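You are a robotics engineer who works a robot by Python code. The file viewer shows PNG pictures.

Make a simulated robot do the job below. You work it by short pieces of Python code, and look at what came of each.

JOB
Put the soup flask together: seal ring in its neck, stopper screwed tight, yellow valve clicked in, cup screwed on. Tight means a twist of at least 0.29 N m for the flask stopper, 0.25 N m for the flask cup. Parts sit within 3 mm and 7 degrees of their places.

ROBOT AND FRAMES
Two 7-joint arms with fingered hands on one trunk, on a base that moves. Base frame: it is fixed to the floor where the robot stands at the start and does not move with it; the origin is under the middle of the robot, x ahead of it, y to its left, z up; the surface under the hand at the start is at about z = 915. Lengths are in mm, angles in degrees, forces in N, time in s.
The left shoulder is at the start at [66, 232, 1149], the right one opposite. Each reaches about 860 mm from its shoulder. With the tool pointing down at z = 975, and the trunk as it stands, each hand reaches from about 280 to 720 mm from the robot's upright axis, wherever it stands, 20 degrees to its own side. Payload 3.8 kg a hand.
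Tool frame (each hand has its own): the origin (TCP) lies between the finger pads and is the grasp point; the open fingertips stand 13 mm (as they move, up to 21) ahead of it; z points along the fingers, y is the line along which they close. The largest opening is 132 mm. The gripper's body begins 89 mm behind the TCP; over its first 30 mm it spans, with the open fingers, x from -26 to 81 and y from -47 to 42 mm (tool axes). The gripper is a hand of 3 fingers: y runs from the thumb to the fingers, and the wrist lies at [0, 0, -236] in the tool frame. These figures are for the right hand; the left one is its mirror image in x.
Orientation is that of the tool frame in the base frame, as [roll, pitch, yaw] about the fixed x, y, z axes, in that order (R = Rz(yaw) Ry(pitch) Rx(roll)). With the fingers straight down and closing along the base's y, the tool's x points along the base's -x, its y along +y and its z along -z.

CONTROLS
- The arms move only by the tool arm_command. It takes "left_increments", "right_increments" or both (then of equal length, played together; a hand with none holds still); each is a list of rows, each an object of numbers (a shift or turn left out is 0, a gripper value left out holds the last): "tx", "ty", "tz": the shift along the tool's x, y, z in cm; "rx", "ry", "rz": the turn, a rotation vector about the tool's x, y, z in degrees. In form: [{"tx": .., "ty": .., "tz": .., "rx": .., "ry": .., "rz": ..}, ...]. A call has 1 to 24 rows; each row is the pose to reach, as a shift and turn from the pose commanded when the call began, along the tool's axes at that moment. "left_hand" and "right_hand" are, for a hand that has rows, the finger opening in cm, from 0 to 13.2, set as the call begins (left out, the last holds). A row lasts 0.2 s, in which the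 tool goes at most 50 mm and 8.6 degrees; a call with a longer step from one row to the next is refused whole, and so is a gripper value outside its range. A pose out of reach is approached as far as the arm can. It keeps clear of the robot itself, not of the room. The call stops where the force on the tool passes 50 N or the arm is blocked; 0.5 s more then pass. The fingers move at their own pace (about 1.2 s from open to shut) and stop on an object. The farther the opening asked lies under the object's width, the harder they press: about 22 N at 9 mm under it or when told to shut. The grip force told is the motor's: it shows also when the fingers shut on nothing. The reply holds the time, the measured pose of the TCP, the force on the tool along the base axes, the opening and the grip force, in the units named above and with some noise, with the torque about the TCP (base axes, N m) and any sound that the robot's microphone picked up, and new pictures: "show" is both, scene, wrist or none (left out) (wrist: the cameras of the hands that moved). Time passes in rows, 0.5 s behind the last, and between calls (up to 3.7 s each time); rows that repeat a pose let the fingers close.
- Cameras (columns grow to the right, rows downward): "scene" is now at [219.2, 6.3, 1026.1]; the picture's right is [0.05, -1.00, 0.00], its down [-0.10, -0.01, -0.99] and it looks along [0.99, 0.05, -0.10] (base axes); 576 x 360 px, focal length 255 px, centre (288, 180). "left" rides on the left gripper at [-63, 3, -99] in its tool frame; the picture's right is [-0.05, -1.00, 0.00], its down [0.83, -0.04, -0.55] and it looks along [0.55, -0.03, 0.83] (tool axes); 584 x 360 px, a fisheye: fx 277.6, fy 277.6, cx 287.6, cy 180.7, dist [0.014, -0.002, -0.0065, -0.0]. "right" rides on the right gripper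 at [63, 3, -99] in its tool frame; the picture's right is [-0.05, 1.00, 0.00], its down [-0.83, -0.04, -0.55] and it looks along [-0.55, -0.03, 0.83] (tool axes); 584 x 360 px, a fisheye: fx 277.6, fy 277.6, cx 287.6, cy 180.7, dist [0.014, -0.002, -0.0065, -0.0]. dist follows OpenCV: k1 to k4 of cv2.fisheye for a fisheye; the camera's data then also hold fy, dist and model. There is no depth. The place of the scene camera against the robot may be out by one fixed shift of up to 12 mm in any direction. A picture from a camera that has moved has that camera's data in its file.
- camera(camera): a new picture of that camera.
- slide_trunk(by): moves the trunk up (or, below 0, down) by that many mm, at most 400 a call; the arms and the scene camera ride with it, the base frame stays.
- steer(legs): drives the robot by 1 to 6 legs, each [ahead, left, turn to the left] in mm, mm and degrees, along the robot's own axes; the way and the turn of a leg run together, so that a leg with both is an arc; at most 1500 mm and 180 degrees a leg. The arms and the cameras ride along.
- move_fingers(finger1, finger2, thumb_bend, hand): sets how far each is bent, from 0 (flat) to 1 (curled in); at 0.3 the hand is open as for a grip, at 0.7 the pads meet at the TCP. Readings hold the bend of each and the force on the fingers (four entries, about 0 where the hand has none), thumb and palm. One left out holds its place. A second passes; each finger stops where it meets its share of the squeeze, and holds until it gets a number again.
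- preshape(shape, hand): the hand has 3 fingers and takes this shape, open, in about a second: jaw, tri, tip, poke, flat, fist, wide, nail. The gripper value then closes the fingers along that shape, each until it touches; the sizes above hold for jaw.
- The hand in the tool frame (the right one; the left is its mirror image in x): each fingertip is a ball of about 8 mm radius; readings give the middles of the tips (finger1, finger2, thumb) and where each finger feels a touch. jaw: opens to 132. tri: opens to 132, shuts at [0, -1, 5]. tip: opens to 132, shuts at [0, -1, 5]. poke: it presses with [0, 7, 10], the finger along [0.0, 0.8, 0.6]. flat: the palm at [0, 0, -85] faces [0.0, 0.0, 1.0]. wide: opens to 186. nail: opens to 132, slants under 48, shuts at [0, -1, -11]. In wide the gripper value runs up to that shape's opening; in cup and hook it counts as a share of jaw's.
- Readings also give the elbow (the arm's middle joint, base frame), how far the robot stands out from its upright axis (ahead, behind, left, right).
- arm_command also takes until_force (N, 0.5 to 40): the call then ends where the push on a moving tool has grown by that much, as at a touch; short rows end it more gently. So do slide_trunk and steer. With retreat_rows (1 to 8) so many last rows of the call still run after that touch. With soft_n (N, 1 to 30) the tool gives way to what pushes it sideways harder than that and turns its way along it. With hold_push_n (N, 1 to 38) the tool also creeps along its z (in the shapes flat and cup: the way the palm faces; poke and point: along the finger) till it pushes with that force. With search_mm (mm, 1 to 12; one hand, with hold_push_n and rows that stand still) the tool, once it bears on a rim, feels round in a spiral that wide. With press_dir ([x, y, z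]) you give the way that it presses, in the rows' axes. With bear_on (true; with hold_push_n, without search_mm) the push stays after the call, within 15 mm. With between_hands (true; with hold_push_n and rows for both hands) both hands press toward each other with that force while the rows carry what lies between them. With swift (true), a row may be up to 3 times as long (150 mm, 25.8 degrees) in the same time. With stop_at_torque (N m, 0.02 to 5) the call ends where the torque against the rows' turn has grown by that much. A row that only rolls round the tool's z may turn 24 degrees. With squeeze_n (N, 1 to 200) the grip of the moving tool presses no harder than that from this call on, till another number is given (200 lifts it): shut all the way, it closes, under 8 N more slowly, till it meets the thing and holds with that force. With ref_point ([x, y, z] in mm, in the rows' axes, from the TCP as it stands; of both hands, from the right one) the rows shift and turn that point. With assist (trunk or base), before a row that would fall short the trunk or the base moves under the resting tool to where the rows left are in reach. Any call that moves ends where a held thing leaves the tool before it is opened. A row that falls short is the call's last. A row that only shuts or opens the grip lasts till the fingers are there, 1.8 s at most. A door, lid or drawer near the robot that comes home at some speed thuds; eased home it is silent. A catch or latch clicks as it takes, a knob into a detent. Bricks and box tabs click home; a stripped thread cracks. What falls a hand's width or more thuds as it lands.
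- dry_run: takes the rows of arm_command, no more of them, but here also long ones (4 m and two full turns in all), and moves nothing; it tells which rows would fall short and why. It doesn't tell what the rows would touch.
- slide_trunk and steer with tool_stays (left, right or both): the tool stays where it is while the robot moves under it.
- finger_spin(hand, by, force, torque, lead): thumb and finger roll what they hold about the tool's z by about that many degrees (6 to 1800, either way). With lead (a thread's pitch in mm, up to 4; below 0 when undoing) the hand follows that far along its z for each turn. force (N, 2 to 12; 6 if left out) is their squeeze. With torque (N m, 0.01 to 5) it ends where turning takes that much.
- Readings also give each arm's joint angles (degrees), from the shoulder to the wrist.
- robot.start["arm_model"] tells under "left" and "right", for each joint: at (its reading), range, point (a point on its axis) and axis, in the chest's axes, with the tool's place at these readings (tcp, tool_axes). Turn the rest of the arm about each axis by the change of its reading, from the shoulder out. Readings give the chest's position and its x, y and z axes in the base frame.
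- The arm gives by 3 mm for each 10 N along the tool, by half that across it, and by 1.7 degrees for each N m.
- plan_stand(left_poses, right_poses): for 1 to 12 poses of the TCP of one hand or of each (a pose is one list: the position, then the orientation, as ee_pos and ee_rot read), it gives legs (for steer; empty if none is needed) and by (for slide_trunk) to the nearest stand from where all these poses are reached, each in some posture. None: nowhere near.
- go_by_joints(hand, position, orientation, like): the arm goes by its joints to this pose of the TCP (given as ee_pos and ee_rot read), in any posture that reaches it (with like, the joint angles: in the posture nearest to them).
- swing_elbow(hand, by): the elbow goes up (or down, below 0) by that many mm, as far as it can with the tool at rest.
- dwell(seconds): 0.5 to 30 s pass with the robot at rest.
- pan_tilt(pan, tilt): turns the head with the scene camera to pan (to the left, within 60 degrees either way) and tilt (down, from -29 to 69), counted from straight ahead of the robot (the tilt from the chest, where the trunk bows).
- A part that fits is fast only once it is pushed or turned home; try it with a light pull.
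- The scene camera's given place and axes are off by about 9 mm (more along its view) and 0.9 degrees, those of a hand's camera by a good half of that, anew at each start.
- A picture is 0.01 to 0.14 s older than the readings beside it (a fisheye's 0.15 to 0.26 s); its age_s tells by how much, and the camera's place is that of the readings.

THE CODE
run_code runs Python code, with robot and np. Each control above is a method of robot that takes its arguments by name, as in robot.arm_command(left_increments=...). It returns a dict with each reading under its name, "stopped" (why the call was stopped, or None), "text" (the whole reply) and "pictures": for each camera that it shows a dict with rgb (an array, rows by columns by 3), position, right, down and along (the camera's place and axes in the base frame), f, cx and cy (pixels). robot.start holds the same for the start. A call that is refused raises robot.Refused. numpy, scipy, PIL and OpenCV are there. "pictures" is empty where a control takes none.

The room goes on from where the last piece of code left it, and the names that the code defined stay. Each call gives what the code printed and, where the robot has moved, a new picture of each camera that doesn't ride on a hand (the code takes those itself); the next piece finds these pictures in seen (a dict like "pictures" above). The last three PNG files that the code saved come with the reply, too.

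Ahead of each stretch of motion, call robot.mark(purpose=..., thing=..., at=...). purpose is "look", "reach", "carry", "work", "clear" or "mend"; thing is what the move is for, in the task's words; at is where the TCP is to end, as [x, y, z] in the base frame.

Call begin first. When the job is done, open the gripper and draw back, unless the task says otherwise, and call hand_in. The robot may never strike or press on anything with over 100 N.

Request:
begin()

```text
The code runs in /workdir/runs/start0.
time: 0.0
left_ee_pos: [460.5, 216.3, 1181.6]
left_ee_rot: [180.0, 0.0, -179.9]
left_ft_force: [-0.3, 0.7, 0.9]
left_moment: [0.0, 0.02, -0.02]
left_opening: 131.9
left_finger_force: 0.0
left_shape: jaw
left_bend: [0.3, 0.3, 0.3]
left_finger forces: [0.1, 0.0, 0.0, 0.1, 0.0, 0.0]
left_fingertips: [[-11.6, 74.6, 4.6], [12.2, 73.2, 5.0], [-0.1, -75.6, 4.1]]
left_joint angles: [138.2, 72.4, -82.3, 91.1, 120.7, -107.9, 142.9]
left_elbow: [271.6, 421.1, 1309.9]
right_ee_pos: [473.7, -165.7, 988.3]
right_ee_rot: [-180.0, 0.0, -179.9]
right_ft_force: [-0.4, -0.4, 0.6]
right_moment: [-0.02, 0.02, 0.01]
right_opening: 132.0
right_finger_force: 0.0
right_shape: jaw
right_bend: [0.3, 0.3, 0.3]
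right_finger forces: [0.0, 0.1, 0.0, 0.1, 0.0, 0.0]
right_fingertips: [[12.3, 74.5, 4.3], [-12.4, 74.2, 4.8], [-0.1, -74.7, 4.2]]
right_joint angles: [91.2, 57.6, -45.4, 105.9, 91.6, -109.9, -22.5]
right_elbow: [337.9, -412.8, 1120.2]
trunk travel left (down, up): [-425.0, 57.0]
robot x, y, heading: [-1.7, -4.6, -0.1]
stands out: [546.0, 280.0, 493.0, 486.0]
chest position: [23.1, -0.5, 1129.1]
chest axes: [[0.9395, 0.0, -0.3425], [0.0, 1.0, 0.0], [0.3425, 0.0, 0.9395]]
head pan, tilt: [3.1, 5.8]
at 0 s; pictures: scene
```

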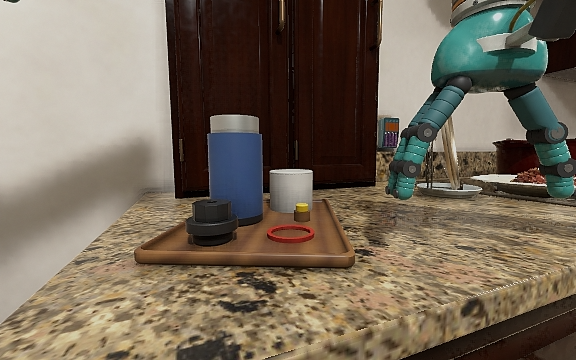

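```python
import json
from PIL import Image
s=robot.start
for k,v in s.items():
    if k not in('pictures',): print(k, v)
def save(p,name,scale=2,crop=None):
    im=Image.fromarray(p['rgb'])
    if crop: im=im.crop(crop)
    im=im.resize((int(im.width*scale),int(im.height*scale)),Image.LANCZOS); im.save(name)
P={}
for c in ['scene','left','right']:
    r=robot.camera(camera=c)
    P[c]=r['pictures'][c]
    print(c,{k:v for k,v in P[c].items() if k!='rgb'})
save(P['scene'],'s0.png',5,(120,95,380,285))
save(P['left'],'l0.png',2)
save(P['right'],'r0.png',2)
```

```text
stopped None
text time: 0.0
left_ee_pos: [460.5, 216.3, 1181.6]
left_ee_rot: [180.0, 0.0, -179.9]
left_ft_force: [-0.3, 0.7, 0.9]
left_moment: [0.0, 0.02, -0.02]
left_opening: 131.9
left_finger_force: 0.0
left_shape: jaw
left_bend: [0.3, 0.3, 0.3]
left_finger forces: [0.1, 0.0, 0.0, 0.1, 0.0, 0.0]
left_fingertips: [[-11.6, 74.6, 4.6], [12.2, 73.2, 5.0], [-0.1, -75.6, 4.1]]
left_joint angles: [138.2, 72.4, -82.3, 91.1, 120.7, -107.9, 142.9]
left_elbow: [271.6, 421.1, 1309.9]
right_ee_pos: [473.7, -165.7, 988.3]
right_ee_rot: [-180.0, 0.0, -179.9]
right_ft_force: [-0.4, -0.4, 0.6]
right_moment: [-0.02, 0.02, 0.01]
right_opening: 132.0
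right_finger_force: 0.0
right_shape: jaw
right_bend: [0.3, 0.3, 0.3]
right_finger forces: [0.0, 0.1, 0.0, 0.1, 0.0, 0.0]
right_fingertips: [[12.3, 74.5, 4.3], [-12.4, 74.2, 4.8], [-0.1, -74.7, 4.2]]
right_joint angles: [91.2, 57.6, -45.4, 105.9, 91.6, -109.9, -22.5]
right_elbow: [337.9, -412.8, 1120.2]
trunk travel left (down, up): [-425.0, 57.0]
robot x, y, heading: [-1.7, -4.6, -0.1]
stands out: [546.0, 280.0, 493.0, 486.0]
chest position: [23.1, -0.5, 1129.1]
chest axes: [[0.9395, 0.0, -0.3425], [0.0, 1.0, 0.0], [0.3425, 0.0, 0.9395]]
head pan, tilt: [3.1, 5.8]
time 0.0
left_ee_pos [460.5, 216.3, 1181.6]
left_ee_rot [180.0, 0.0, -179.9]
left_ft_force [-0.3, 0.7, 0.9]
left_moment [0.0, 0.02, -0.02]
left_opening 131.9
left_finger_force 0.0
left_shape jaw
left_bend [0.3, 0.3, 0.3]
left_finger forces [0.1, 0.0, 0.0, 0.1, 0.0, 0.0]
left_fingertips [[-11.6, 74.6, 4.6], [12.2, 73.2, 5.0], [-0.1, -75.6, 4.1]]
left_joint angles [138.2, 72.4, -82.3, 91.1, 120.7, -107.9, 142.9]
left_elbow [271.6, 421.1, 1309.9]
right_ee_pos [473.7, -165.7, 988.3]
right_ee_rot [-180.0, 0.0, -179.9]
right_ft_force [-0.4, -0.4, 0.6]
right_moment [-0.02, 0.02, 0.01]
right_opening 132.0
right_finger_force 0.0
right_shape jaw
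right_bend [0.3, 0.3, 0.3]
right_finger forces [0.0, 0.1, 0.0, 0.1, 0.0, 0.0]
right_fingertips [[12.3, 74.5, 4.3], [-12.4, 74.2, 4.8], [-0.1, -74.7, 4.2]]
right_joint angles [91.2, 57.6, -45.4, 105.9, 91.6, -109.9, -22.5]
right_elbow [337.9, -412.8, 1120.2]
trunk travel left (down, up) [-425.0, 57.0]
robot x, y, heading [-1.7, -4.6, -0.1]
stands out [546.0, 280.0, 493.0, 486.0]
chest position [23.1, -0.5, 1129.1]
chest axes [[0.9395, 0.0, -0.3425], [0.0, 1.0, 0.0], [0.3425, 0.0, 0.9395]]
head pan, tilt [3.1, 5.8]
arm_model {'left': {'at': [138.24, 72.41, -82.25, 91.11, 120.69, -107.89, 142.94], 'range': [[-66.0, 170.0], [-23.0, 147.0], [-147.0, 147.0], [2.0, 144.0], [-164.0, 164.0], [-115.0, 115.0], [-172.0, 172.0]], 'point': [[20.0, 173.9, 0.0], [33.6, 232.4, 34.0], [70.3, 296.1, 96.8], [169.1, 422.8, 258.1], [222.0, 369.6, 323.8], [309.8, 216.1, 422.2], [328.7, 216.1, 370.5]], 'axis': [[0.0, -0.9553, -0.2955], [-0.7459, -0.1968, 0.6363], [-0.3799, -0.659, -0.6492], [0.8128, 0.0972, -0.5744], [-0.4341, 0.7585, -0.486], [-0.7489, -0.6037, -0.2733], [-0.3431, 0.0004, 0.9393]], 'slides': [False, False, False, False, False, False, False], 'tcp': [390.9, 216.0, 200.2], 'tool_axes': [[-0.9393, -0.0014, -0.3431], [-0.0012, 1.0, -0.0008], [0.3431, -0.0004, -0.9393]]}, 'right': {'at': [91.23, 57.56, -45.41, 105.86, 91.61, -109.91, -22.5], 'range': [[-66.0, 170.0], [-23.0, 147.0], [-147.0, 147.0], [2.0, 144.0], [-164.0, 164.0], [-115.0, 115.0], [-172.0, 172.0]], 'point': [[20.0, -173.9, 0.0], [40.4, -236.8, 19.9], [114.1, -296.1, 39.9], [299.1, -413.2, 102.0], [345.5, -342.0, 154.3], [390.2, -166.2, 244.1], [409.1, -166.2, 192.4]], 'axis': [[0.0, -0.9553, 0.2955], [0.0215, -0.2954, -0.9551], [0.7616, -0.614, 0.2071], [-0.47, -0.3035, 0.8289], [0.2209, 0.8687, 0.4433], [0.8675, -0.3828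, 0.3178], [0.3439, -0.0003, -0.939]], 'slides': [False, False, False, False, False, False, False], 'tcp': [471.4, -166.3, 22.1], 'tool_axes': [[-0.939, 0.0, -0.3439], [0.0001, 1.0, -0.0003], [0.3439, -0.0003, -0.939]]}}
scene {'position': array([ 219.2,    6.3, 1026.1]), 'right': array([ 0.0538, -0.9986,  0.    ]), 'down': array([-0.1009, -0.0054, -0.9949]), 'along': array([ 0.9934,  0.0535, -0.101 ]), 'f': 255.0, 'cx': 288.0, 'cy': 180.0, 'age_s': 0.032}
left {'position': array([ 523. ,  220.7, 1282.1]), 'right': array([ 5.270e-02, -9.986e-01, -9.000e-04]), 'down': array([-0.8302, -0.0443,  0.5556]), 'along': array([-0.5549, -0.0286, -0.8314]), 'f': 277.6, 'cx': 287.6, 'cy': 180.7, 'fy': 277.6, 'dist': array([ 0.014 , -0.002 , -0.0065, -0.    ]), 'model': 'fisheye', 'age_s': 0.163}
right {'position': array([ 409.7, -162.7, 1086.9]), 'right': array([ 0.0528,  0.9986, -0.0017]), 'down': array([ 0.8292, -0.043 ,  0.5573]), 'along': array([ 0.5565, -0.0308, -0.8303]), 'f': 277.6, 'cx': 287.6, 'cy': 180.7, 'fy': 277.6, 'dist': array([ 0.014 , -0.002 , -0.0065, -0.    ]), 'model': 'fisheye', 'age_s': 0.183}
at 0 s; pictures: s0.png, l0.png, r0.png
```

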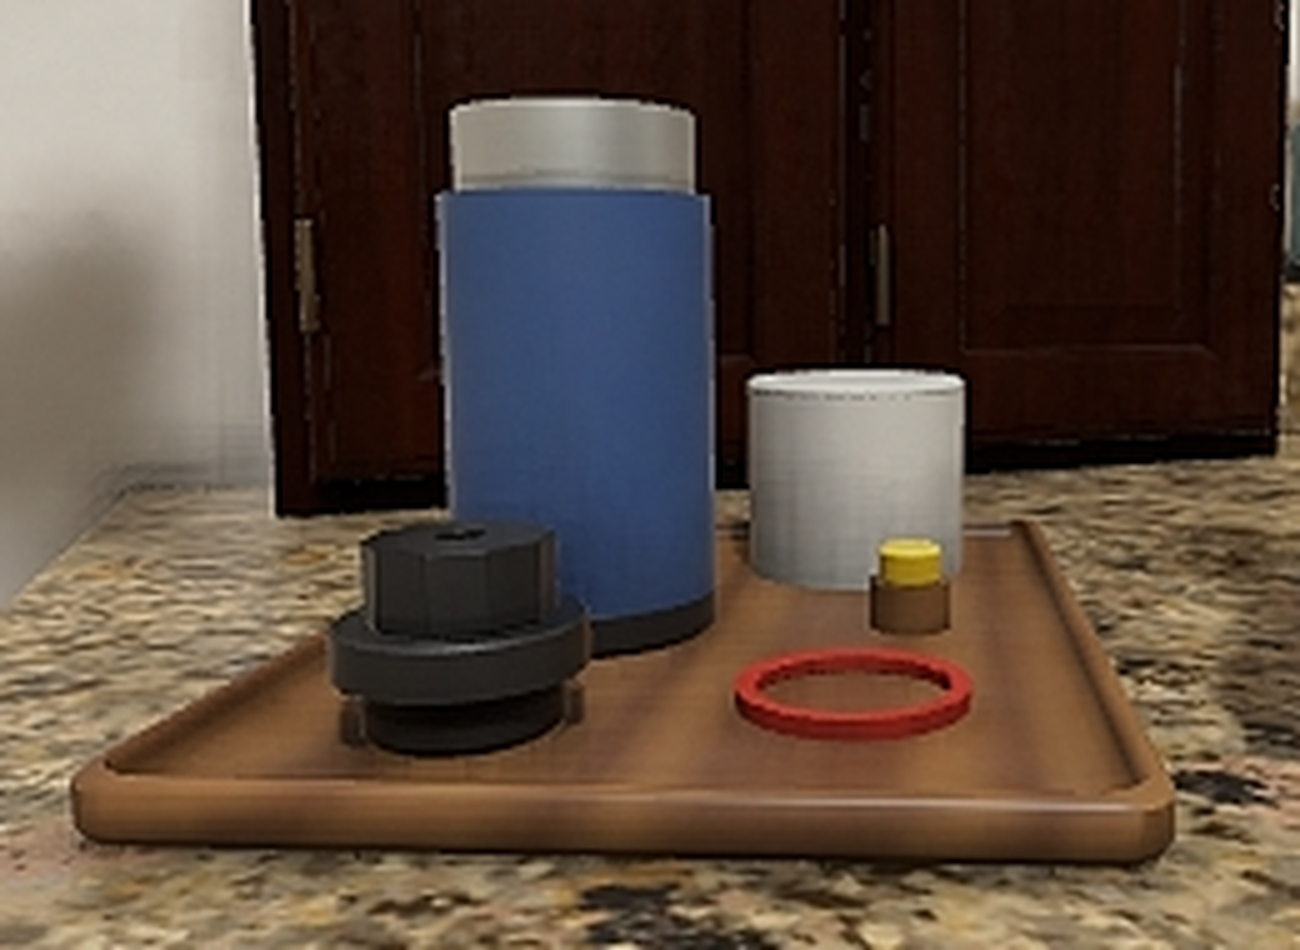

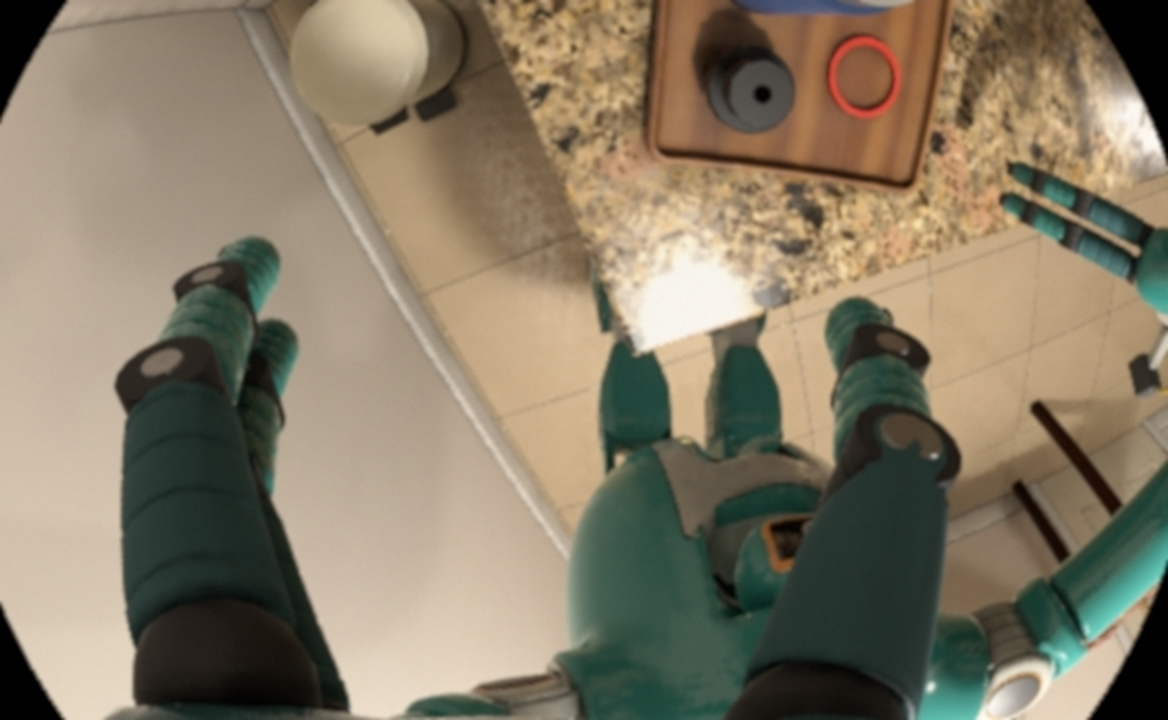

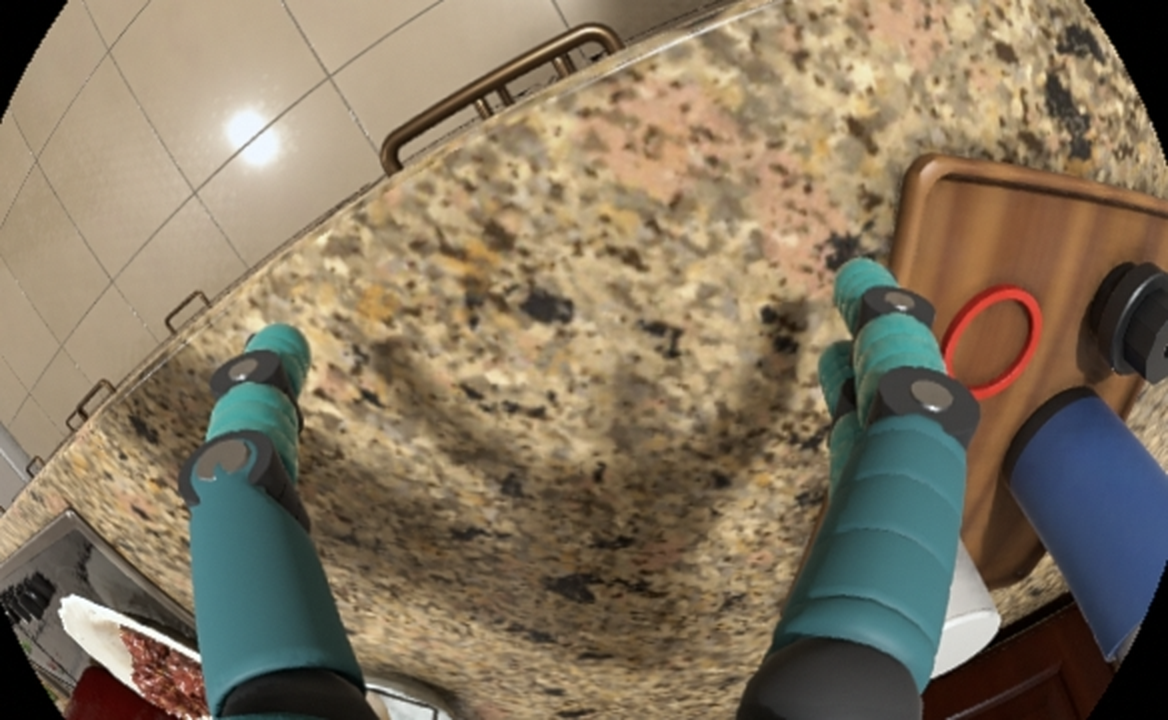

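```python
import cv2
from scipy.spatial.transform import Rotation as Rot
from scipy.optimize import least_squares
np.set_printoptions(precision=2,suppress=True,linewidth=160)
def ray(p,u,v):
    if p.get('model')=='fisheye':
        x=(u-p['cx'])/p['f']; y=(v-p['cy'])/p['fy']; td=np.hypot(x,y); th=td; k=p['dist']
        for _ in range(20):
            th=td/(1+k[0]*th**2+k[1]*th**4+k[2]*th**6+k[3]*th**8)
        s=np.sin(th)/td if td>1e-9 else 1
        d=np.array([x*s,y*s,np.cos(th)])
    else:
        d=np.array([(u-p['cx'])/p['f'],(v-p['cy'])/p['f'],1]); d/=np.linalg.norm(d)
    return d[0]*np.array(p['right'])+d[1]*np.array(p['down'])+d[2]*np.array(p['along'])
def proj(p,X):
    X=np.atleast_2d(np.array(X,float))-np.array(p['position'])
    x=X@np.array(p['right']);y=X@np.array(p['down']);z=X@np.array(p['along'])
    if p.get('model')=='fisheye':
        r=np.hypot(x,y); th=np.arctan2(r,z);k=p['dist']
        td=th*(1+k[0]*th**2+k[1]*th**4+k[2]*th**6+k[3]*th**8)
        return np.c_[p['cx']+p['f']*td*x/np.maximum(r,1e-9),p['cy']+p['fy']*td*y/np.maximum(r,1e-9)]
    return np.c_[p['cx']+p['f']*x/z,p['cy']+p['f']*y/z]
def onz(p,u,v,z):
    d=ray(p,u,v);o=np.array(p['position']);return o+d*(z-o[2])/d[2]
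def tri(obs):
    A=np.zeros((3,3));b=np.zeros(3)
    for p,u,v in obs:
        d=ray(p,u,v);d/=np.linalg.norm(d);M=np.eye(3)-np.outer(d,d);A+=M;b+=M@p['position']
    X=np.linalg.solve(A,b)
    return X,[proj(p,X)[0]-(u,v) for p,u,v in obs]
print('ring',tri([(P['scene'],290.8,233.0),(P['left'],432.3,38),(P['right'],496.5,171)]))
print('stopper hole',tri([(P['scene'],211.8,202.0),(P['left'],381.3,46.8),(P['right'],584,177)]))
print('tray corner R',tri([(P['scene'],352,256),(P['left'],456,92),(P['right'],461,81)]))
save(P['left'],'l0.png',5,(310,0,500,110))
save(P['right'],'r0.png',4,(420,60,584,360))
```

```text
ring (array([523.97,  20.25, 921.36]), [array([-0.79,  6.58]), array([ 4.19, -0.1 ]), array([5.81, 3.6 ])])
stopper hole (array([503.28, 109.35, 964.36]), [array([0.19, 5.94]), array([ 3.33, -2.49]), array([6.26, 1.09])])
tray corner R (array([451.18, -40.54, 921.63]), [array([-0.64, 10.37]), array([4.44, 2.03]), array([7.95, 7.96])])
at 0 s; pictures: l0.png, r0.png
```

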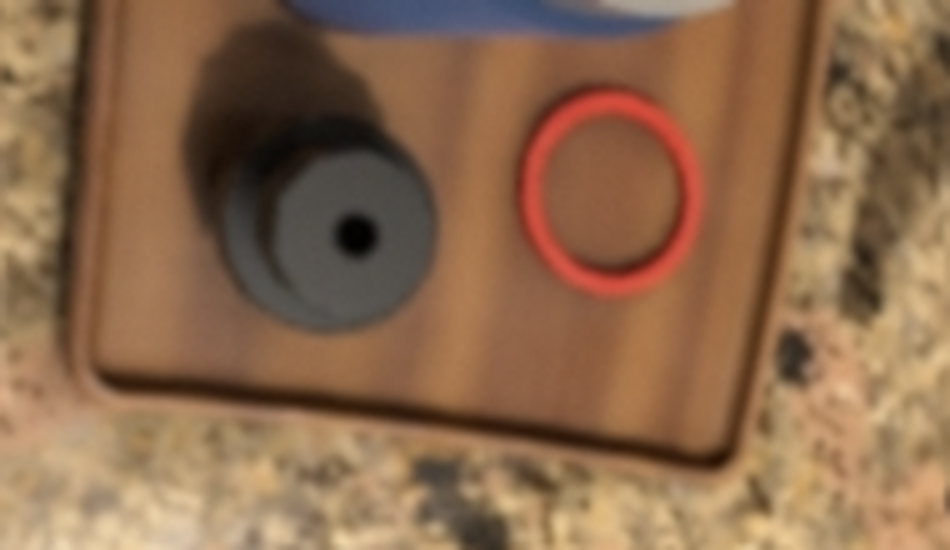

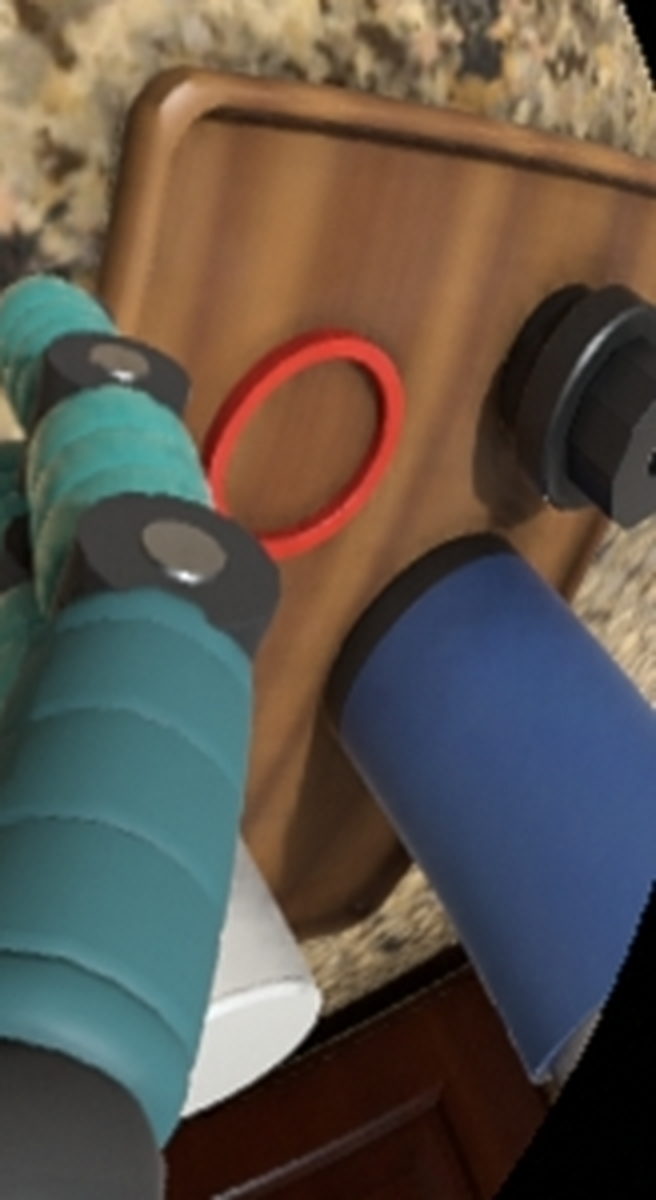

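```python
def rect(p,z,xr=(250,800),yr=(-300,350),res=1.0):
    xs=np.arange(xr[1],xr[0],-res);ys=np.arange(yr[1],yr[0],-res)
    X,Y=np.meshgrid(xs,ys,indexing='ij')
    pts=np.c_[X.ravel(),Y.ravel(),np.full(X.size,z)]
    uv=proj(p,pts).astype(np.float32)
    front=((pts-p['position'])@p['along'])>0
    uv[~front]=-10
    return cv2.remap(p['rgb'],uv[:,0].reshape(X.shape),uv[:,1].reshape(X.shape),cv2.INTER_CUBIC)
ims=[rect(P[c],915) for c in ['scene','left','right']]
Image.fromarray(np.hstack(ims)).save('rect.png')
sc=P['scene']
for n,(u,v,z) in dict(ring=(290.8,233,924),ringL=(267,233.5,924),ringR=(314.6,233,924),flask_front=(237,226.3,920),cup_front=(291,213,920),valve_front=(302,221.8,920),stop_front=(212,246,920)).items():
    print(n,onz(sc,u,v,z))
for n,(u,v,z) in dict(corner=(318,176,915),e1=(240,0,915),e2=(584,88,915),ring=(432.3,38,924)).items(): print(n,onz(P['left'],u,v,z))
for n,(u,v,z) in dict(ring=(496.5,171,924),fl=(520,210,920)).items(): print(n,onz(P['right'],u,v,z))
```

```text
ring [541.98  20.04 924.  ]
ringL [538.22  50.67 924.  ]
ringR [543.64 -10.88 924.  ]
flask_front [582.48 101.32 920.  ]
cup_front [672.22  25.26 920.  ]
valve_front [612.85   5.41 920.  ]
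stop_front [500.72 109.8  920.  ]
corner [289.46 160.62 915.  ]
e1 [543.45 281.08 915.  ]
e2 [ 540.51 -390.97  915.  ]
ring [522.37  28.11 924.  ]
ring [518.14   8.23 924.  ]
fl [571.16  72.77 920.  ]
at 0 s; pictures: rect.png
```

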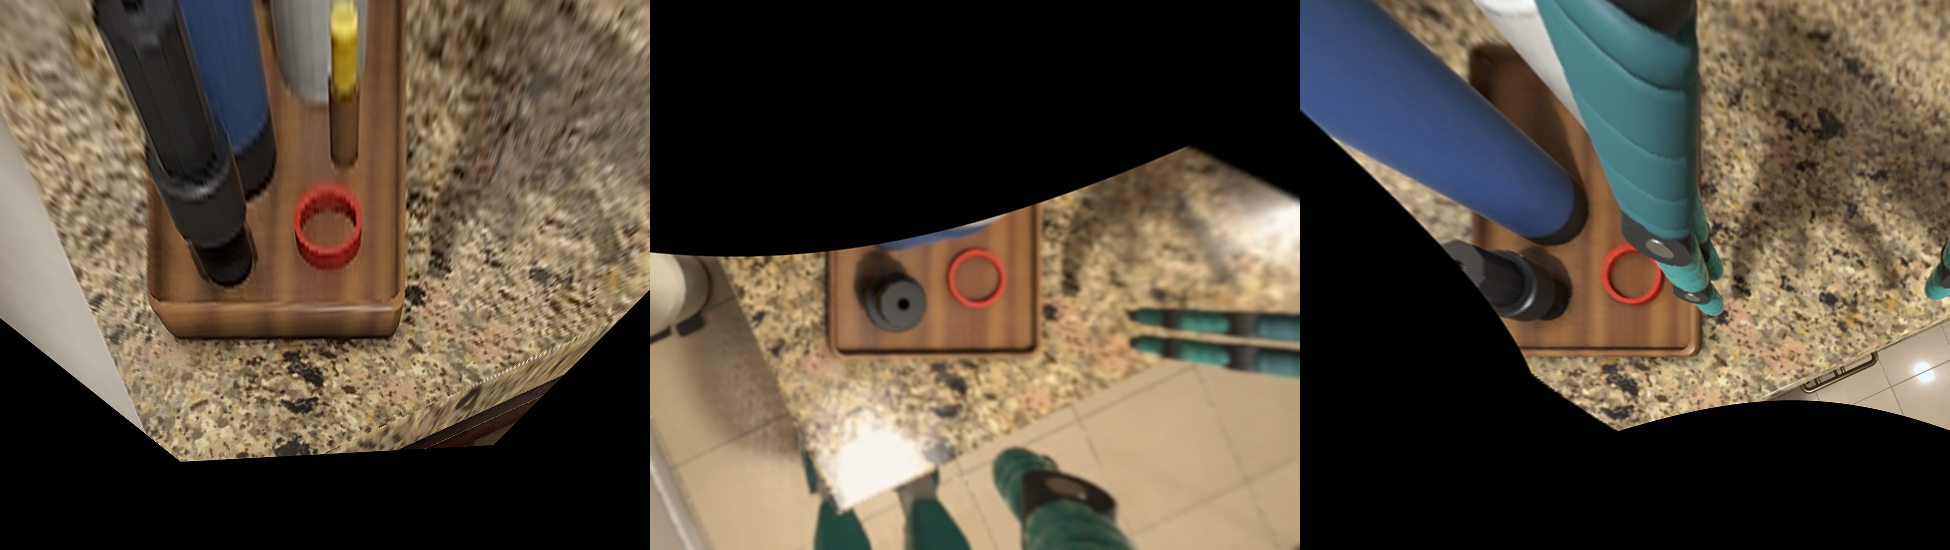

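```python
for n,(u,v,z) in dict(wall1=(122,5,0),wall2=(280,275,0),wall0=(30,15,0)).items(): print(n,onz(P['left'],u,v,z))
for n,(u,v,z) in dict(cabL=(176,198,915),cabR=(376,186,915),cornerback=(145,193,915)).items(): print(n,onz(sc,u,v,z))
def gray(a): return cv2.cvtColor(a,cv2.COLOR_RGB2GRAY).astype(np.float32)
def granite_mask(a):
    a=cv2.GaussianBlur(a,(0,0),2).astype(int)
    teal=(a[...,1]>a[...,0]+5); blue=(a[...,2]>a[...,0]+5); black=a.sum(2)<10
    return ~(teal|blue|black)
def match_plane(pa,pb,z=915,xr=(250,800),yr=(-300,350),res=1.0,half=18,sr=26,step=14,thr=0.72,ok=None,blur=1.5):
    A=rect(pa,z,xr,yr,res);B=rect(pb,z,xr,yr,res)
    ma,mb=granite_mask(A),granite_mask(B)
    def hp(g): return cv2.GaussianBlur(g,(0,0),blur)-cv2.GaussianBlur(g,(0,0),12)
    ga,gb=hp(gray(A)),hp(gray(B))
    out=[]
    for i in range(half+sr,A.shape[0]-half-sr,step):
        for j in range(half+sr,A.shape[1]-half-sr,step):
            X=np.array([xr[1]-i*res,yr[1]-j*res,z])
            if ok is not None and not ok(X): continue
            if not ma[i-half:i+half+1,j-half:j+half+1].all(): continue
            T=ga[i-half:i+half+1,j-half:j+half+1]
            if T.std()<5: continue
            S=gb[i-half-sr:i+half+sr+1,j-half-sr:j+half+sr+1]
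            R=cv2.matchTemplate(S,T,cv2.TM_CCOEFF_NORMED)
            _,mx,_,(c,r)=cv2.minMaxLoc(R)
            if mx<thr or not(0<c<2*sr and 0<r<2*sr): continue
            dc=0.5*(R[r,c-1]-R[r,c+1])/(R[r,c-1]-2*R[r,c]+R[r,c+1]); dr=0.5*(R[r-1,c]-R[r+1,c])/(R[r-1,c]-2*R[r,c]+R[r+1,c])
            i2,j2=i+r-sr,j+c-sr
            if not mb[i2-half:i2+half+1,j2-half:j2+half+1].all(): continue
            X2=np.array([xr[1]-(i2+dr)*res,yr[1]-(j2+dc)*res,z])
            out.append((proj(pa,X)[0],proj(pb,X2)[0],X,X2,mx))
    return out
def on_counter(X):
    x,y=X[:2]
    # front edge from (289,160) to (540,-391); left edge from (289,160) to (543,281)
    f=(x-289)*0.910+(y-160)*0.415; l=(x-289)*0.43-(y-160)*0.903
    tray=(425<x<790) and (-70<y<195)
    return f>25 and l>25 and not tray
M={}
for a,b in [('left','right'),('left','scene'),('right','scene')]:
    m=match_plane(P[a],P[b],ok=on_counter,thr=0.68); M[a,b]=m
    print(a,b,len(m))
    for k in m[::max(1,len(m)//10)]: print('  ',k[2],k[3]-k[2],round(k[4],2))
```

```text
wall1 [ 631.38 1018.2     0.  ]
wall2 [-1191.07   188.75     0.  ]
wall0 [ 741.01 1728.19    0.  ]
cabL [843.81 325.35 915.  ]
cabR [1120.79 -253.78  915.  ]
cornerback [920.78 455.34 915.  ]
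left right 124
   [ 616. -156.  915.] [ -4.92 -21.59   0.  ] 0.69
   [ 602. -226.  915.] [ -5.58 -20.16   0.  ] 0.74
   [ 588. -226.  915.] [ -5.75 -20.22   0.  ] 0.78
   [ 574. -212.  915.] [ -5.5  -20.69   0.  ] 0.92
   [ 560. -198.  915.] [ -5.42 -20.9    0.  ] 0.91
   [ 546. -184.  915.] [ -5.23 -20.33   0.  ] 0.93
   [ 532. -170.  915.] [ -4.92 -20.48   0.  ] 0.92
   [ 518. -170.  915.] [ -5.06 -20.15   0.  ] 0.97
   [ 490. -114.  915.] [ -3.66 -20.26   0.  ] 0.84
   [434. -86. 915.] [ -2.72 -20.29   0.  ] 0.87
   [406.  40. 915.] [ -1.27 -21.07   0.  ] 0.96
left scene 103
   [ 616. -184.  915.] [-13.37  16.16   0.  ] 0.68
   [ 532. -100.  915.] [ 21.72 -24.21   0.  ] 0.79
   [504. -86. 915.] [ 18.71 -20.85   0.  ] 0.88
   [476. -72. 915.] [ 15.03 -18.77   0.  ] 0.78
   [ 448. -100.  915.] [ 11.6  -22.62   0.  ] 0.74
   [420.  82. 915.] [ 9.22 -1.31  0.  ] 0.85
   [420. -58. 915.] [  9.3  -17.08   0.  ] 0.82
   [406.  54. 915.] [ 7.62 -4.17  0.  ] 0.9
   [392. 138. 915.] [7.04 4.68 0.  ] 0.88
   [392.  -2. 915.] [ 6.29 -9.62  0.  ] 0.89
   [364. 166. 915.] [4.61 6.84 0.  ] 0.72
right scene 64
   [ 742. -212.  915.] [-1.99 17.15  0.  ] 0.69
   [ 518. -170.  915.] [ 24.97 -10.33   0.  ] 0.9
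   [ 504. -170.  915.] [ 24.09 -10.28   0.  ] 0.93
   [ 490. -100.  915.] [21.04  0.19  0.  ] 0.81
   [ 490. -184.  915.] [ 22.96 -11.52   0.  ] 0.86
   [ 476. -142.  915.] [20.74 -5.18  0.  ] 0.8
   [ 462. -100.  915.] [17.37  0.44  0.  ] 0.78
   [448. -86. 915.] [14.42  2.87  0.  ] 0.78
   [420.  68. 915.] [10.46 21.58  0.  ] 0.72
   [420. -16. 915.] [10.81 12.73  0.  ] 0.79
   [406.  12. 915.] [ 8.88 14.64  0.  ] 0.89
at 0 s; pictures: none, as the robot has not moved
```

```python
def Rof(rpy): return Rot.from_euler('xyz',rpy,degrees=True).as_matrix()
def tips_world(r,h):
    R=Rof(r[h+'_ee_rot']);return np.array(r[h+'_ee_pos'])+np.array(r[h+'_fingertips'])@R.T
def overlay(p,curves,name,scale=3,crop=None,pts=None):
    im=Image.fromarray(p['rgb'])
    x0,y0=0,0
    if crop: im=im.crop(crop);x0,y0=crop[:2]
    a=np.array(im.resize((int(im.width*scale),int(im.height*scale)),Image.BICUBIC)).copy()
    cols=[(0,255,0),(255,0,255),(255,255,0),(0,255,255),(255,128,0),(255,255,255)]
    for i,c in enumerate(curves):
        uv=(proj(p,c)-(x0,y0)+0.5)*scale-0.5
        for q in uv:
            if np.all(np.isfinite(q)) and abs(q).max()<1e4: cv2.circle(a,(int(round(q[0])),int(round(q[1]))),1,cols[i%6],-1)
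    if name: Image.fromarray(a).save(name)
    return a
def ball(p,c,r=8,n=24):
    d=c-p['position'];d/=np.linalg.norm(d);e1=np.cross(d,[0.3,0.5,0.8]);e1/=np.linalg.norm(e1);e2=np.cross(d,e1)
    t=np.linspace(0,2*np.pi,n,endpoint=False);return c+r*(np.outer(np.cos(t),e1)+np.outer(np.sin(t),e2))
def circ(c,r,n=48,R=np.eye(3)):
    t=np.linspace(0,2*np.pi,n,endpoint=False);return np.array(c)+r*np.c_[np.cos(t),np.sin(t),0*t]@R.T
TL,TR=tips_world(s,'left'),tips_world(s,'right')
overlay(P['left'],[ball(P['left'],t) for t in list(TL)+list(TR)],'ol.png',2.5,(60,60,584,260))
overlay(P['right'],[ball(P['right'],t) for t in TR],'or.png',2.5,(60,80,520,260))
overlay(P['scene'],[ball(sc,t) for t in TR],'os.png',4,(360,100,576,230));
```

```text
at 0 s; pictures: ol.png, or.png, os.png
```

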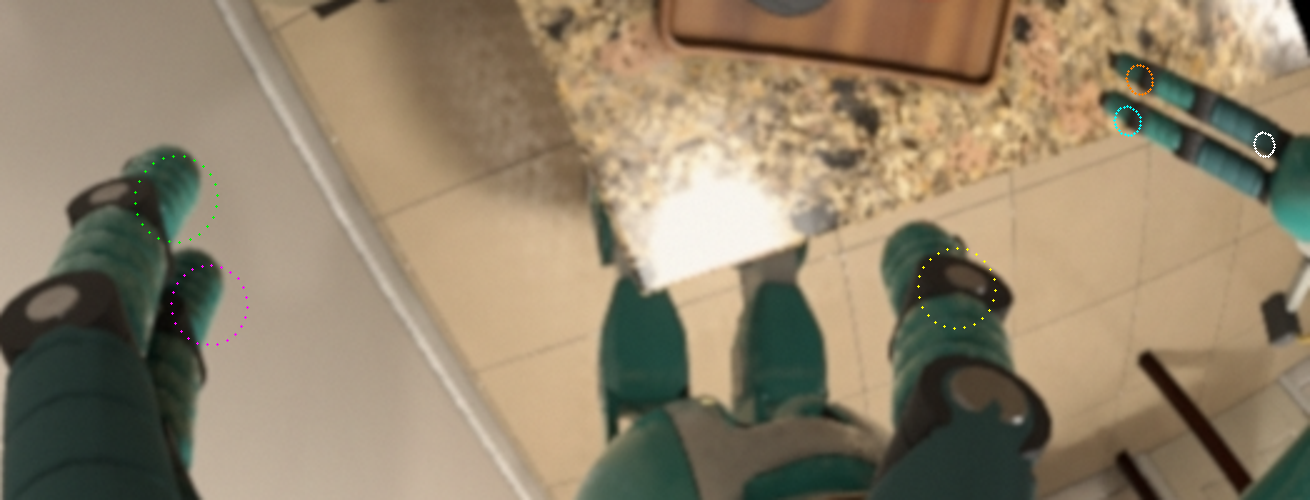

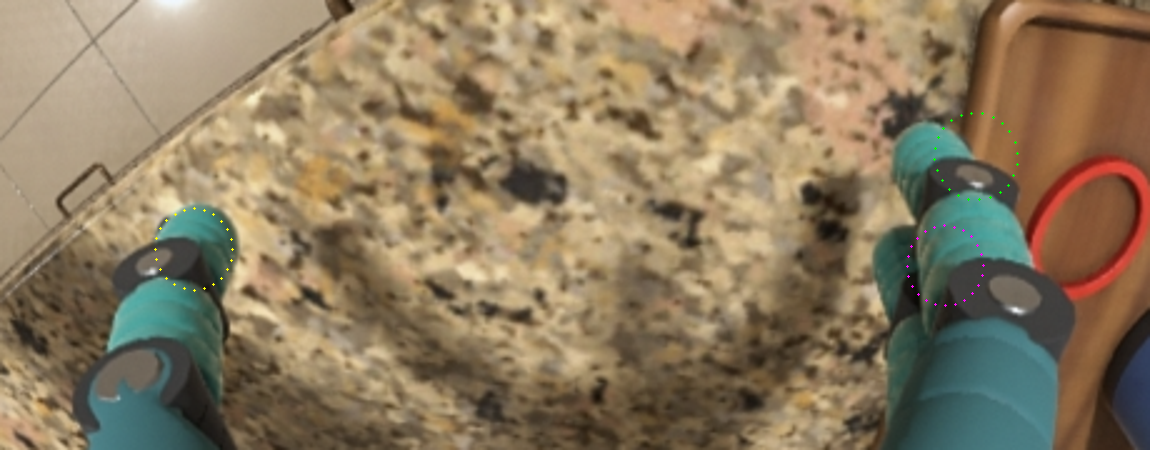

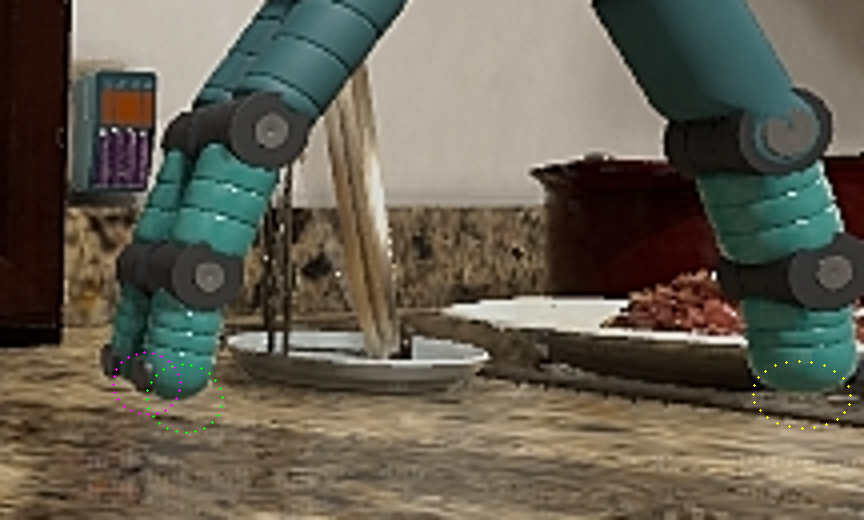

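```python
def rpy(R): return Rot.from_matrix(R).as_euler('xyz',degrees=True)
def Rdown(a):  # fingers down, start orientation turned by a deg (ccw from above)
    return Rot.from_euler('z',a,degrees=True).as_matrix()@np.diag([-1.,1,-1])
def Rside(az,pitch=0): # left hand, z points to azimuth az, tipped down by pitch; camera (-x) up
    z=np.array([np.cos(np.radians(az))*np.cos(np.radians(pitch)),np.sin(np.radians(az))*np.cos(np.radians(pitch)),-np.sin(np.radians(pitch))])
    y=np.cross(z,[0,0,-1.]);y/=np.linalg.norm(y);x=np.cross(y,z);return np.c_[x,y,z]
def pose(p,R): return [float(v) for v in list(p)+list(rpy(R))]
rp=[pose((522,18,930),Rdown(0)),pose((503,108,955),Rdown(0)),pose((595,5,950),Rdown(0)),pose((670,22,975),Rdown(0)),pose((595,100,1085),Rdown(0)),pose((595,100,1160),Rdown(0)),pose((595,100,1100),Rdown(120)),pose((595,100,1100),Rdown(-120))]
lp=[pose((595,100,1000),Rside(-60))]
r=robot.plan_stand(left_poses=lp,right_poses=rp);print(r['text'])
def rowto(p0,R0,p1,R1):
    t=R0.T@(np.array(p1)-p0)/10; rv=Rot.from_matrix(R0.T@R1).as_rotvec(degrees=True)
    return dict(tx=float(t[0]),ty=float(t[1]),tz=float(t[2]),rx=float(rv[0]),ry=float(rv[1]),rz=float(rv[2]))
p0=np.array(s['right_ee_pos']);R0=Rof(s['right_ee_rot'])
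for q in rp[:6]:
    print(q,robot.dry_run(right_increments=[rowto(p0,R0,q[:3],Rof(q[3:]))])['text'])
p0=np.array(s['left_ee_pos']);R0=Rof(s['left_ee_rot'])
for az in (-30,-60,-90):
    print(az,robot.dry_run(left_increments=[rowto(p0,R0,(595,100,1000),Rside(az))])['text'])
```

```text
code6:10: UserWarning: Gimbal lock detected. Setting third angle to zero since it is not possible to uniquely determine all angles.
  lp=[pose((595,100,1000),Rside(-60))]
legs: [[75.0, -75.0, 0.0], [0.0, 0.0, 30.0]]
by: 0.0
[522.0, 18.0, 930.0, 180.0, 0.0, 180.0] every row is in reach
right fingertips at the last pose, as now bent (base frame): [[510.0, 91.0, 924.0], [534.0, 91.0, 924.0], [522.0, -58.0, 925.0]]
[503.0, 108.0, 955.0, 180.0, 0.0, 180.0] every row is in reach
right fingertips at the last pose, as now bent (base frame): [[492.0, 181.0, 949.0], [516.0, 181.0, 949.0], [503.0, 32.0, 950.0]]
[595.0, 5.0, 950.0, 180.0, 0.0, 180.0] every row is in reach
right fingertips at the last pose, as now bent (base frame): [[583.0, 78.0, 944.0], [607.0, 78.0, 944.0], [595.0, -71.0, 945.0]]
[670.0, 22.0, 975.0, 180.0, 0.0, 180.0] right hand would fall short: row 1 (row 1: the arm is stretched; short by 36.0 mm and 0.0 degrees; no clear posture reaches the last pose from here; it does with the base 100.0 mm ahead and 0.0 to the left; it does with the tool turned by [21.0, -21.0, 0.0] degrees about the base axes; with assist the robot looks for a place from which the rows are in reach)
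right fingertips at the last pose, as now bent (base frame): [[658.0, 95.0, 969.0], [682.0, 95.0, 969.0], [670.0, -54.0, 970.0]]
[595.0, 100.0, 1085.0, 180.0, 0.0, 180.0] right hand would fall short: row 1 (row 1: the arm is stretched; short by 28.0 mm and 0.0 degrees; no clear posture reaches the last pose from here; it does with the base 100.0 mm ahead and 0.0 to the left; it does with the tool turned by [21.0, -21.0, 0.0] degrees about the base axes; with assist the robot looks for a place from which the rows are in reach)
right fingertips at the last pose, as now bent (base frame): [[583.0, 173.0, 1079.0], [607.0, 173.0, 1079.0], [595.0, 24.0, 1080.0]]
[595.0, 100.0, 1160.0, 180.0, 0.0, 180.0] right hand would fall short: row 1 (row 1: the arm is stretched; short by 56.0 mm and 0.0 degrees; no clear posture reaches the last pose from here; it does with the base 200.0 mm ahead and 0.0 to the left; it does with the tool turned by [21.0, -21.0, 0.0] degrees about the base axes; with assist the robot looks for a place from which the rows are in reach)
right fingertips at the last pose, as now bent (base frame): [[583.0, 173.0, 1154.0], [607.0, 173.0, 1154.0], [595.0, 24.0, 1155.0]]
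-30 every row is in reach
left fingertips at the last pose, as now bent (base frame): [[635.0, 161.0, 1013.0], [635.0, 161.0, 989.0], [559.0, 33.0, 1001.0]]
-60 every row is in reach
left fingertips at the last pose, as now bent (base frame): [[660.0, 132.0, 1013.0], [660.0, 132.0, 989.0], [531.0, 59.0, 1001.0]]
-90 every row is in reach
left fingertips at the last pose, as now bent (base frame): [[668.0, 95.0, 1013.0], [668.0, 95.0, 989.0], [519.0, 96.0, 1001.0]]
at 0 s; pictures: scene
```

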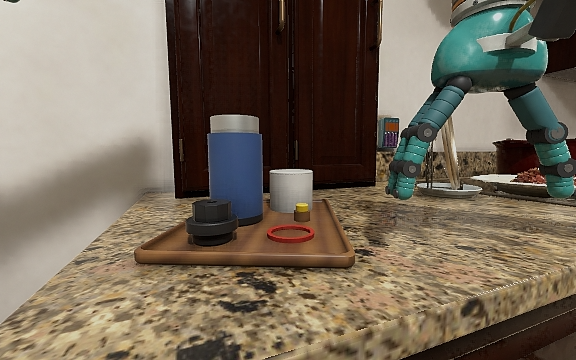

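```python
import warnings; warnings.filterwarnings('ignore')
from scipy.spatial.transform import Slerp
from scipy.interpolate import CubicSpline, PchipInterpolator
LAST=dict(s); SHOTS=[]
def upd(r):
    for k,v in r.items():
        if k not in('pictures','text'): LAST[k]=v
    return r
def cur(h): return np.array(LAST[h+'_ee_pos'],float),Rof(LAST[h+'_ee_rot'])
def yawof(R): return np.degrees(np.arctan2(-R[0,1],R[1,1]))
def brief(r,hs=('right',)):
    print('t',r.get('time'),'stopped:',r.get('stopped'))
    for h in hs:
        R=Rof(r[h+'_ee_rot'])
        print(' ',h,'pos',r[h+'_ee_pos'],'rot',r[h+'_ee_rot'],'yaw %.1f'%yawof(R),'F',r[h+'_ft_force'],'M',r[h+'_moment'],'open',r[h+'_opening'],'grip',r[h+'_finger_force'])
        print('    tips',r[h+'_fingertips'],'ff',r[h+'_finger forces'],'q',r[h+'_joint angles'])
    known=set(s.keys())
    for k,v in r.items():
        if k not in known and k not in('pictures','text','stopped'): print('   ',k,':',v)
def shot(c,tag,n=3):
    ps=[];rs=[]
    for i in range(n):
        r=robot.camera(camera=c);ps.append(r['pictures'][c]);rs.append(r)
    p=dict(ps[-1]);p['rgb']=np.mean([q['rgb'] for q in ps],0).round().astype(np.uint8)
    p['position']=np.mean([q['position'] for q in ps],0)
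    Rm=Rot.from_matrix([np.c_[q['right'],q['down'],q['along']] for q in ps]).mean().as_matrix()
    p['right'],p['down'],p['along']=Rm.T
    p['cam']=c;p['tag']=tag;p['read']=dict(LAST);p['spread']=np.std([q['position'] for q in ps],0)
    SHOTS.append(p);return p
def path(h,wps,vmax=40,wmax=7.5,n=None,start=None):
    """smooth path through waypoints [(pos,R)], eased at both ends -> rows"""
    p0,R0=start if start is not None else cur(h)
    ps=[p0]+[np.array(w[0],float) for w in wps];Rs=[R0]+[w[1] for w in wps]
    seg=[max(np.linalg.norm(ps[i+1]-ps[i])/vmax,np.degrees(Rot.from_matrix(Rs[i].T@Rs[i+1]).magnitude())/wmax,1e-3) for i in range(len(wps))]
    T=np.r_[0,np.cumsum(seg)]
    f=PchipInterpolator(T,np.array(ps)) if len(ps)>2 else (lambda t:ps[0]+(ps[1]-ps[0])*t/T[-1])
    sl=Slerp(T,Rot.from_matrix(Rs))
    N=n or max(2,int(np.ceil(T[-1]*1.25))+1)
    while True:
        k=np.arange(N)+0.5; w=np.minimum(1,np.minimum(k,N-k)/min(2.0,N/2)); ts=np.cumsum(w)/w.sum()*T[-1]; ts[-1]=T[-1]
        ts=np.minimum(ts,T[-1])
        Q=[(np.array(f(t)),sl(t).as_matrix()) for t in ts]
        A=[(p0,R0)]+Q
        dm=max(np.linalg.norm(A[i+1][0]-A[i][0]) for i in range(N));am=max(np.degrees(Rot.from_matrix(A[i][1].T@A[i+1][1]).magnitude()) for i in range(N))
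        if (dm<=49 and am<=8.5) or n: break
        N+=1
    return [rowto(p0,R0,p,R) for p,R in Q]
def go(h,wps,hand=None,vmax=40,wmax=7.5,n=None,**kw):
    rows=path(h,wps,vmax,wmax,n)
    a={h+'_increments':rows}
    if hand is not None:a[h+'_hand']=hand
    r=upd(robot.arm_command(**a,**kw));brief(r,(h,));return r
r=robot.camera(camera='right');print(r.keys())
for c in ['scene','left','right']:
    p=shot(c,'start',4);print(c,p['position'],p['spread'])
robot.mark(purpose='reach',thing='seal ring',at=[522,18,930])
go('right',[((478,-165,1090),Rdown(0))],hand=7.6,vmax=30)
p=shot('right','up');shot('scene','up')
save(p,'r1.png',2)
```

```text
dict_keys(['stopped', 'text', 'taken', 'pictures'])
scene [ 219.2    6.3 1026.1] [0. 0. 0.]
left [ 523.   220.7 1282.1] [0. 0. 0.]
right [ 409.7 -162.7 1086.9] [0. 0. 0.]
t 1.7 stopped: None
  right pos [478.4, -165.3, 1087.9] rot [-180.0, -0.1, -179.9] yaw 0.1 F [0.7, 0.5, 0.9] M [0.0, -0.03, 0.0] open 71.6 grip 0.0
    tips [[12.1, 42.8, 5.6], [-11.7, 42.7, 6.1], [0.6, -45.1, 4.4]] ff [0.0, 0.0, 0.0, 0.1, 0.0, 0.0] q [117.1, 64.5, -65.8, 97.5, 108.8, -104.6, -27.1]
    right joints allow a turn about the tool's z of : [200.0, -140.0]
at 2 s; pictures: scene, r1.png
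```

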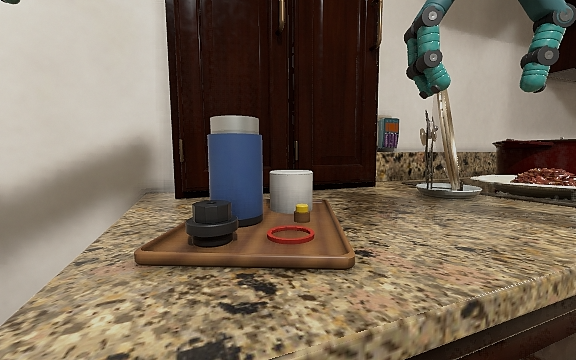

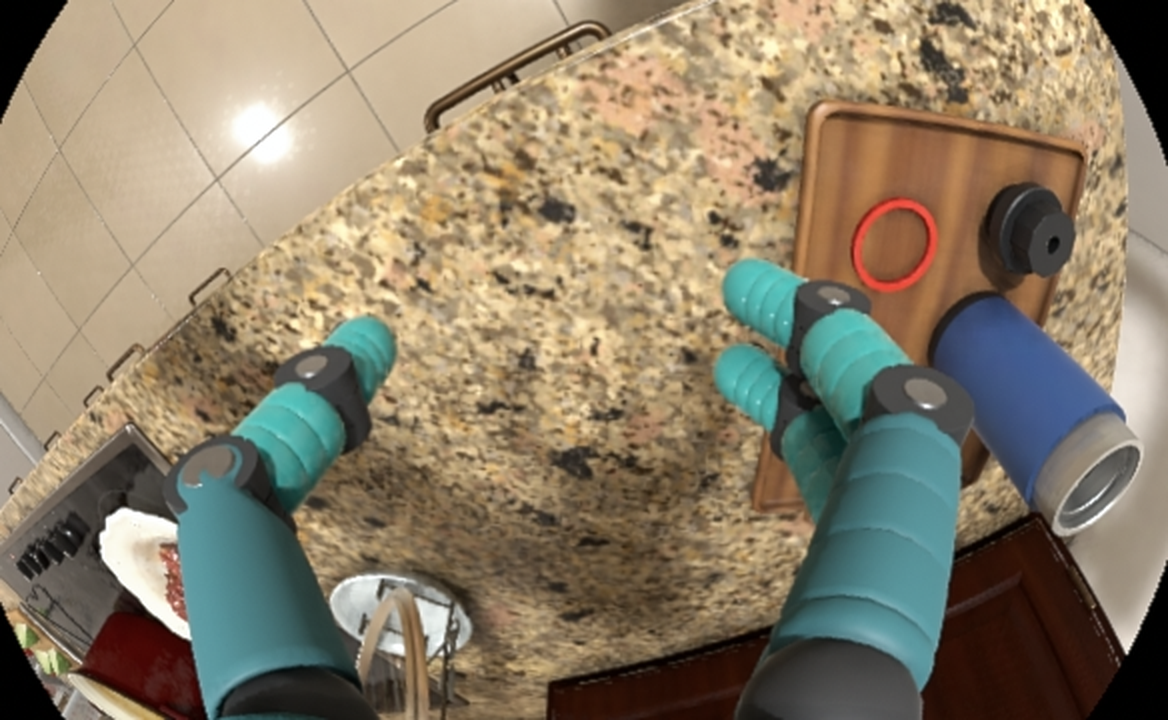

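```python
r=upd(robot.steer(legs=[[0,0,25]]));print(r['text'])
p=shot('right','turned');q=shot('scene','turned');l=shot('left','turned')
save(p,'r2.png',2);save(l,'l2.png',2)
```

```text
time: 3.5
left_ee_pos: [324.2, 390.9, 1182.6]
left_ee_rot: [180.0, -0.1, -154.9]
left_ft_force: [0.2, -0.7, 0.4]
left_moment: [0.01, 0.0, 0.0]
left_opening: 131.9
left_finger_force: 0.1
left_shape: jaw
left_bend: [0.3, 0.3, 0.3]
left_finger forces: [0.0, 0.0, 0.1, 0.1, 0.1, 0.0]
left_fingertips: [[-11.6, 74.6, 4.6], [12.2, 73.2, 5.0], [-0.1, -75.6, 4.1]]
left_joint angles: [138.0, 72.4, -82.3, 91.2, 120.7, -107.7, 142.9]
left_elbow: [63.9, 497.2, 1313.4]
right_ee_pos: [504.3, 52.5, 1088.8]
right_ee_rot: [-179.9, 0.0, -155.0]
right_ft_force: [-0.3, 0.0, 0.6]
right_moment: [0.02, 0.0, -0.01]
right_opening: 75.6
right_finger_force: 0.1
right_shape: jaw
right_bend: [0.47, 0.47, 0.48]
right_finger forces: [0.0, 0.0, 0.1, 0.0, 0.0, 0.0]
right_fingertips: [[12.2, 45.5, 6.0], [-12.0, 46.5, 6.8], [0.3, -47.1, 4.0]]
right_joint angles: [117.0, 64.5, -65.7, 97.5, 108.7, -104.7, -27.0]
right_elbow: [466.9, -233.6, 1240.8]
trunk travel left (down, up): [-426.0, 56.0]
robot x, y, heading: [3.5, -2.7, 25.3]
stands out: [546.0, 280.0, 493.0, 476.0]
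chest position: [19.7, 9.2, 1128.5]
chest axes: [[0.8521, 0.398, -0.34], [-0.4231, 0.9061, 0.0002], [0.3081, 0.1437, 0.9404]]
head pan, tilt: [3.1, 5.8]
at 4 s; pictures: scene, r2.png, l2.png
```

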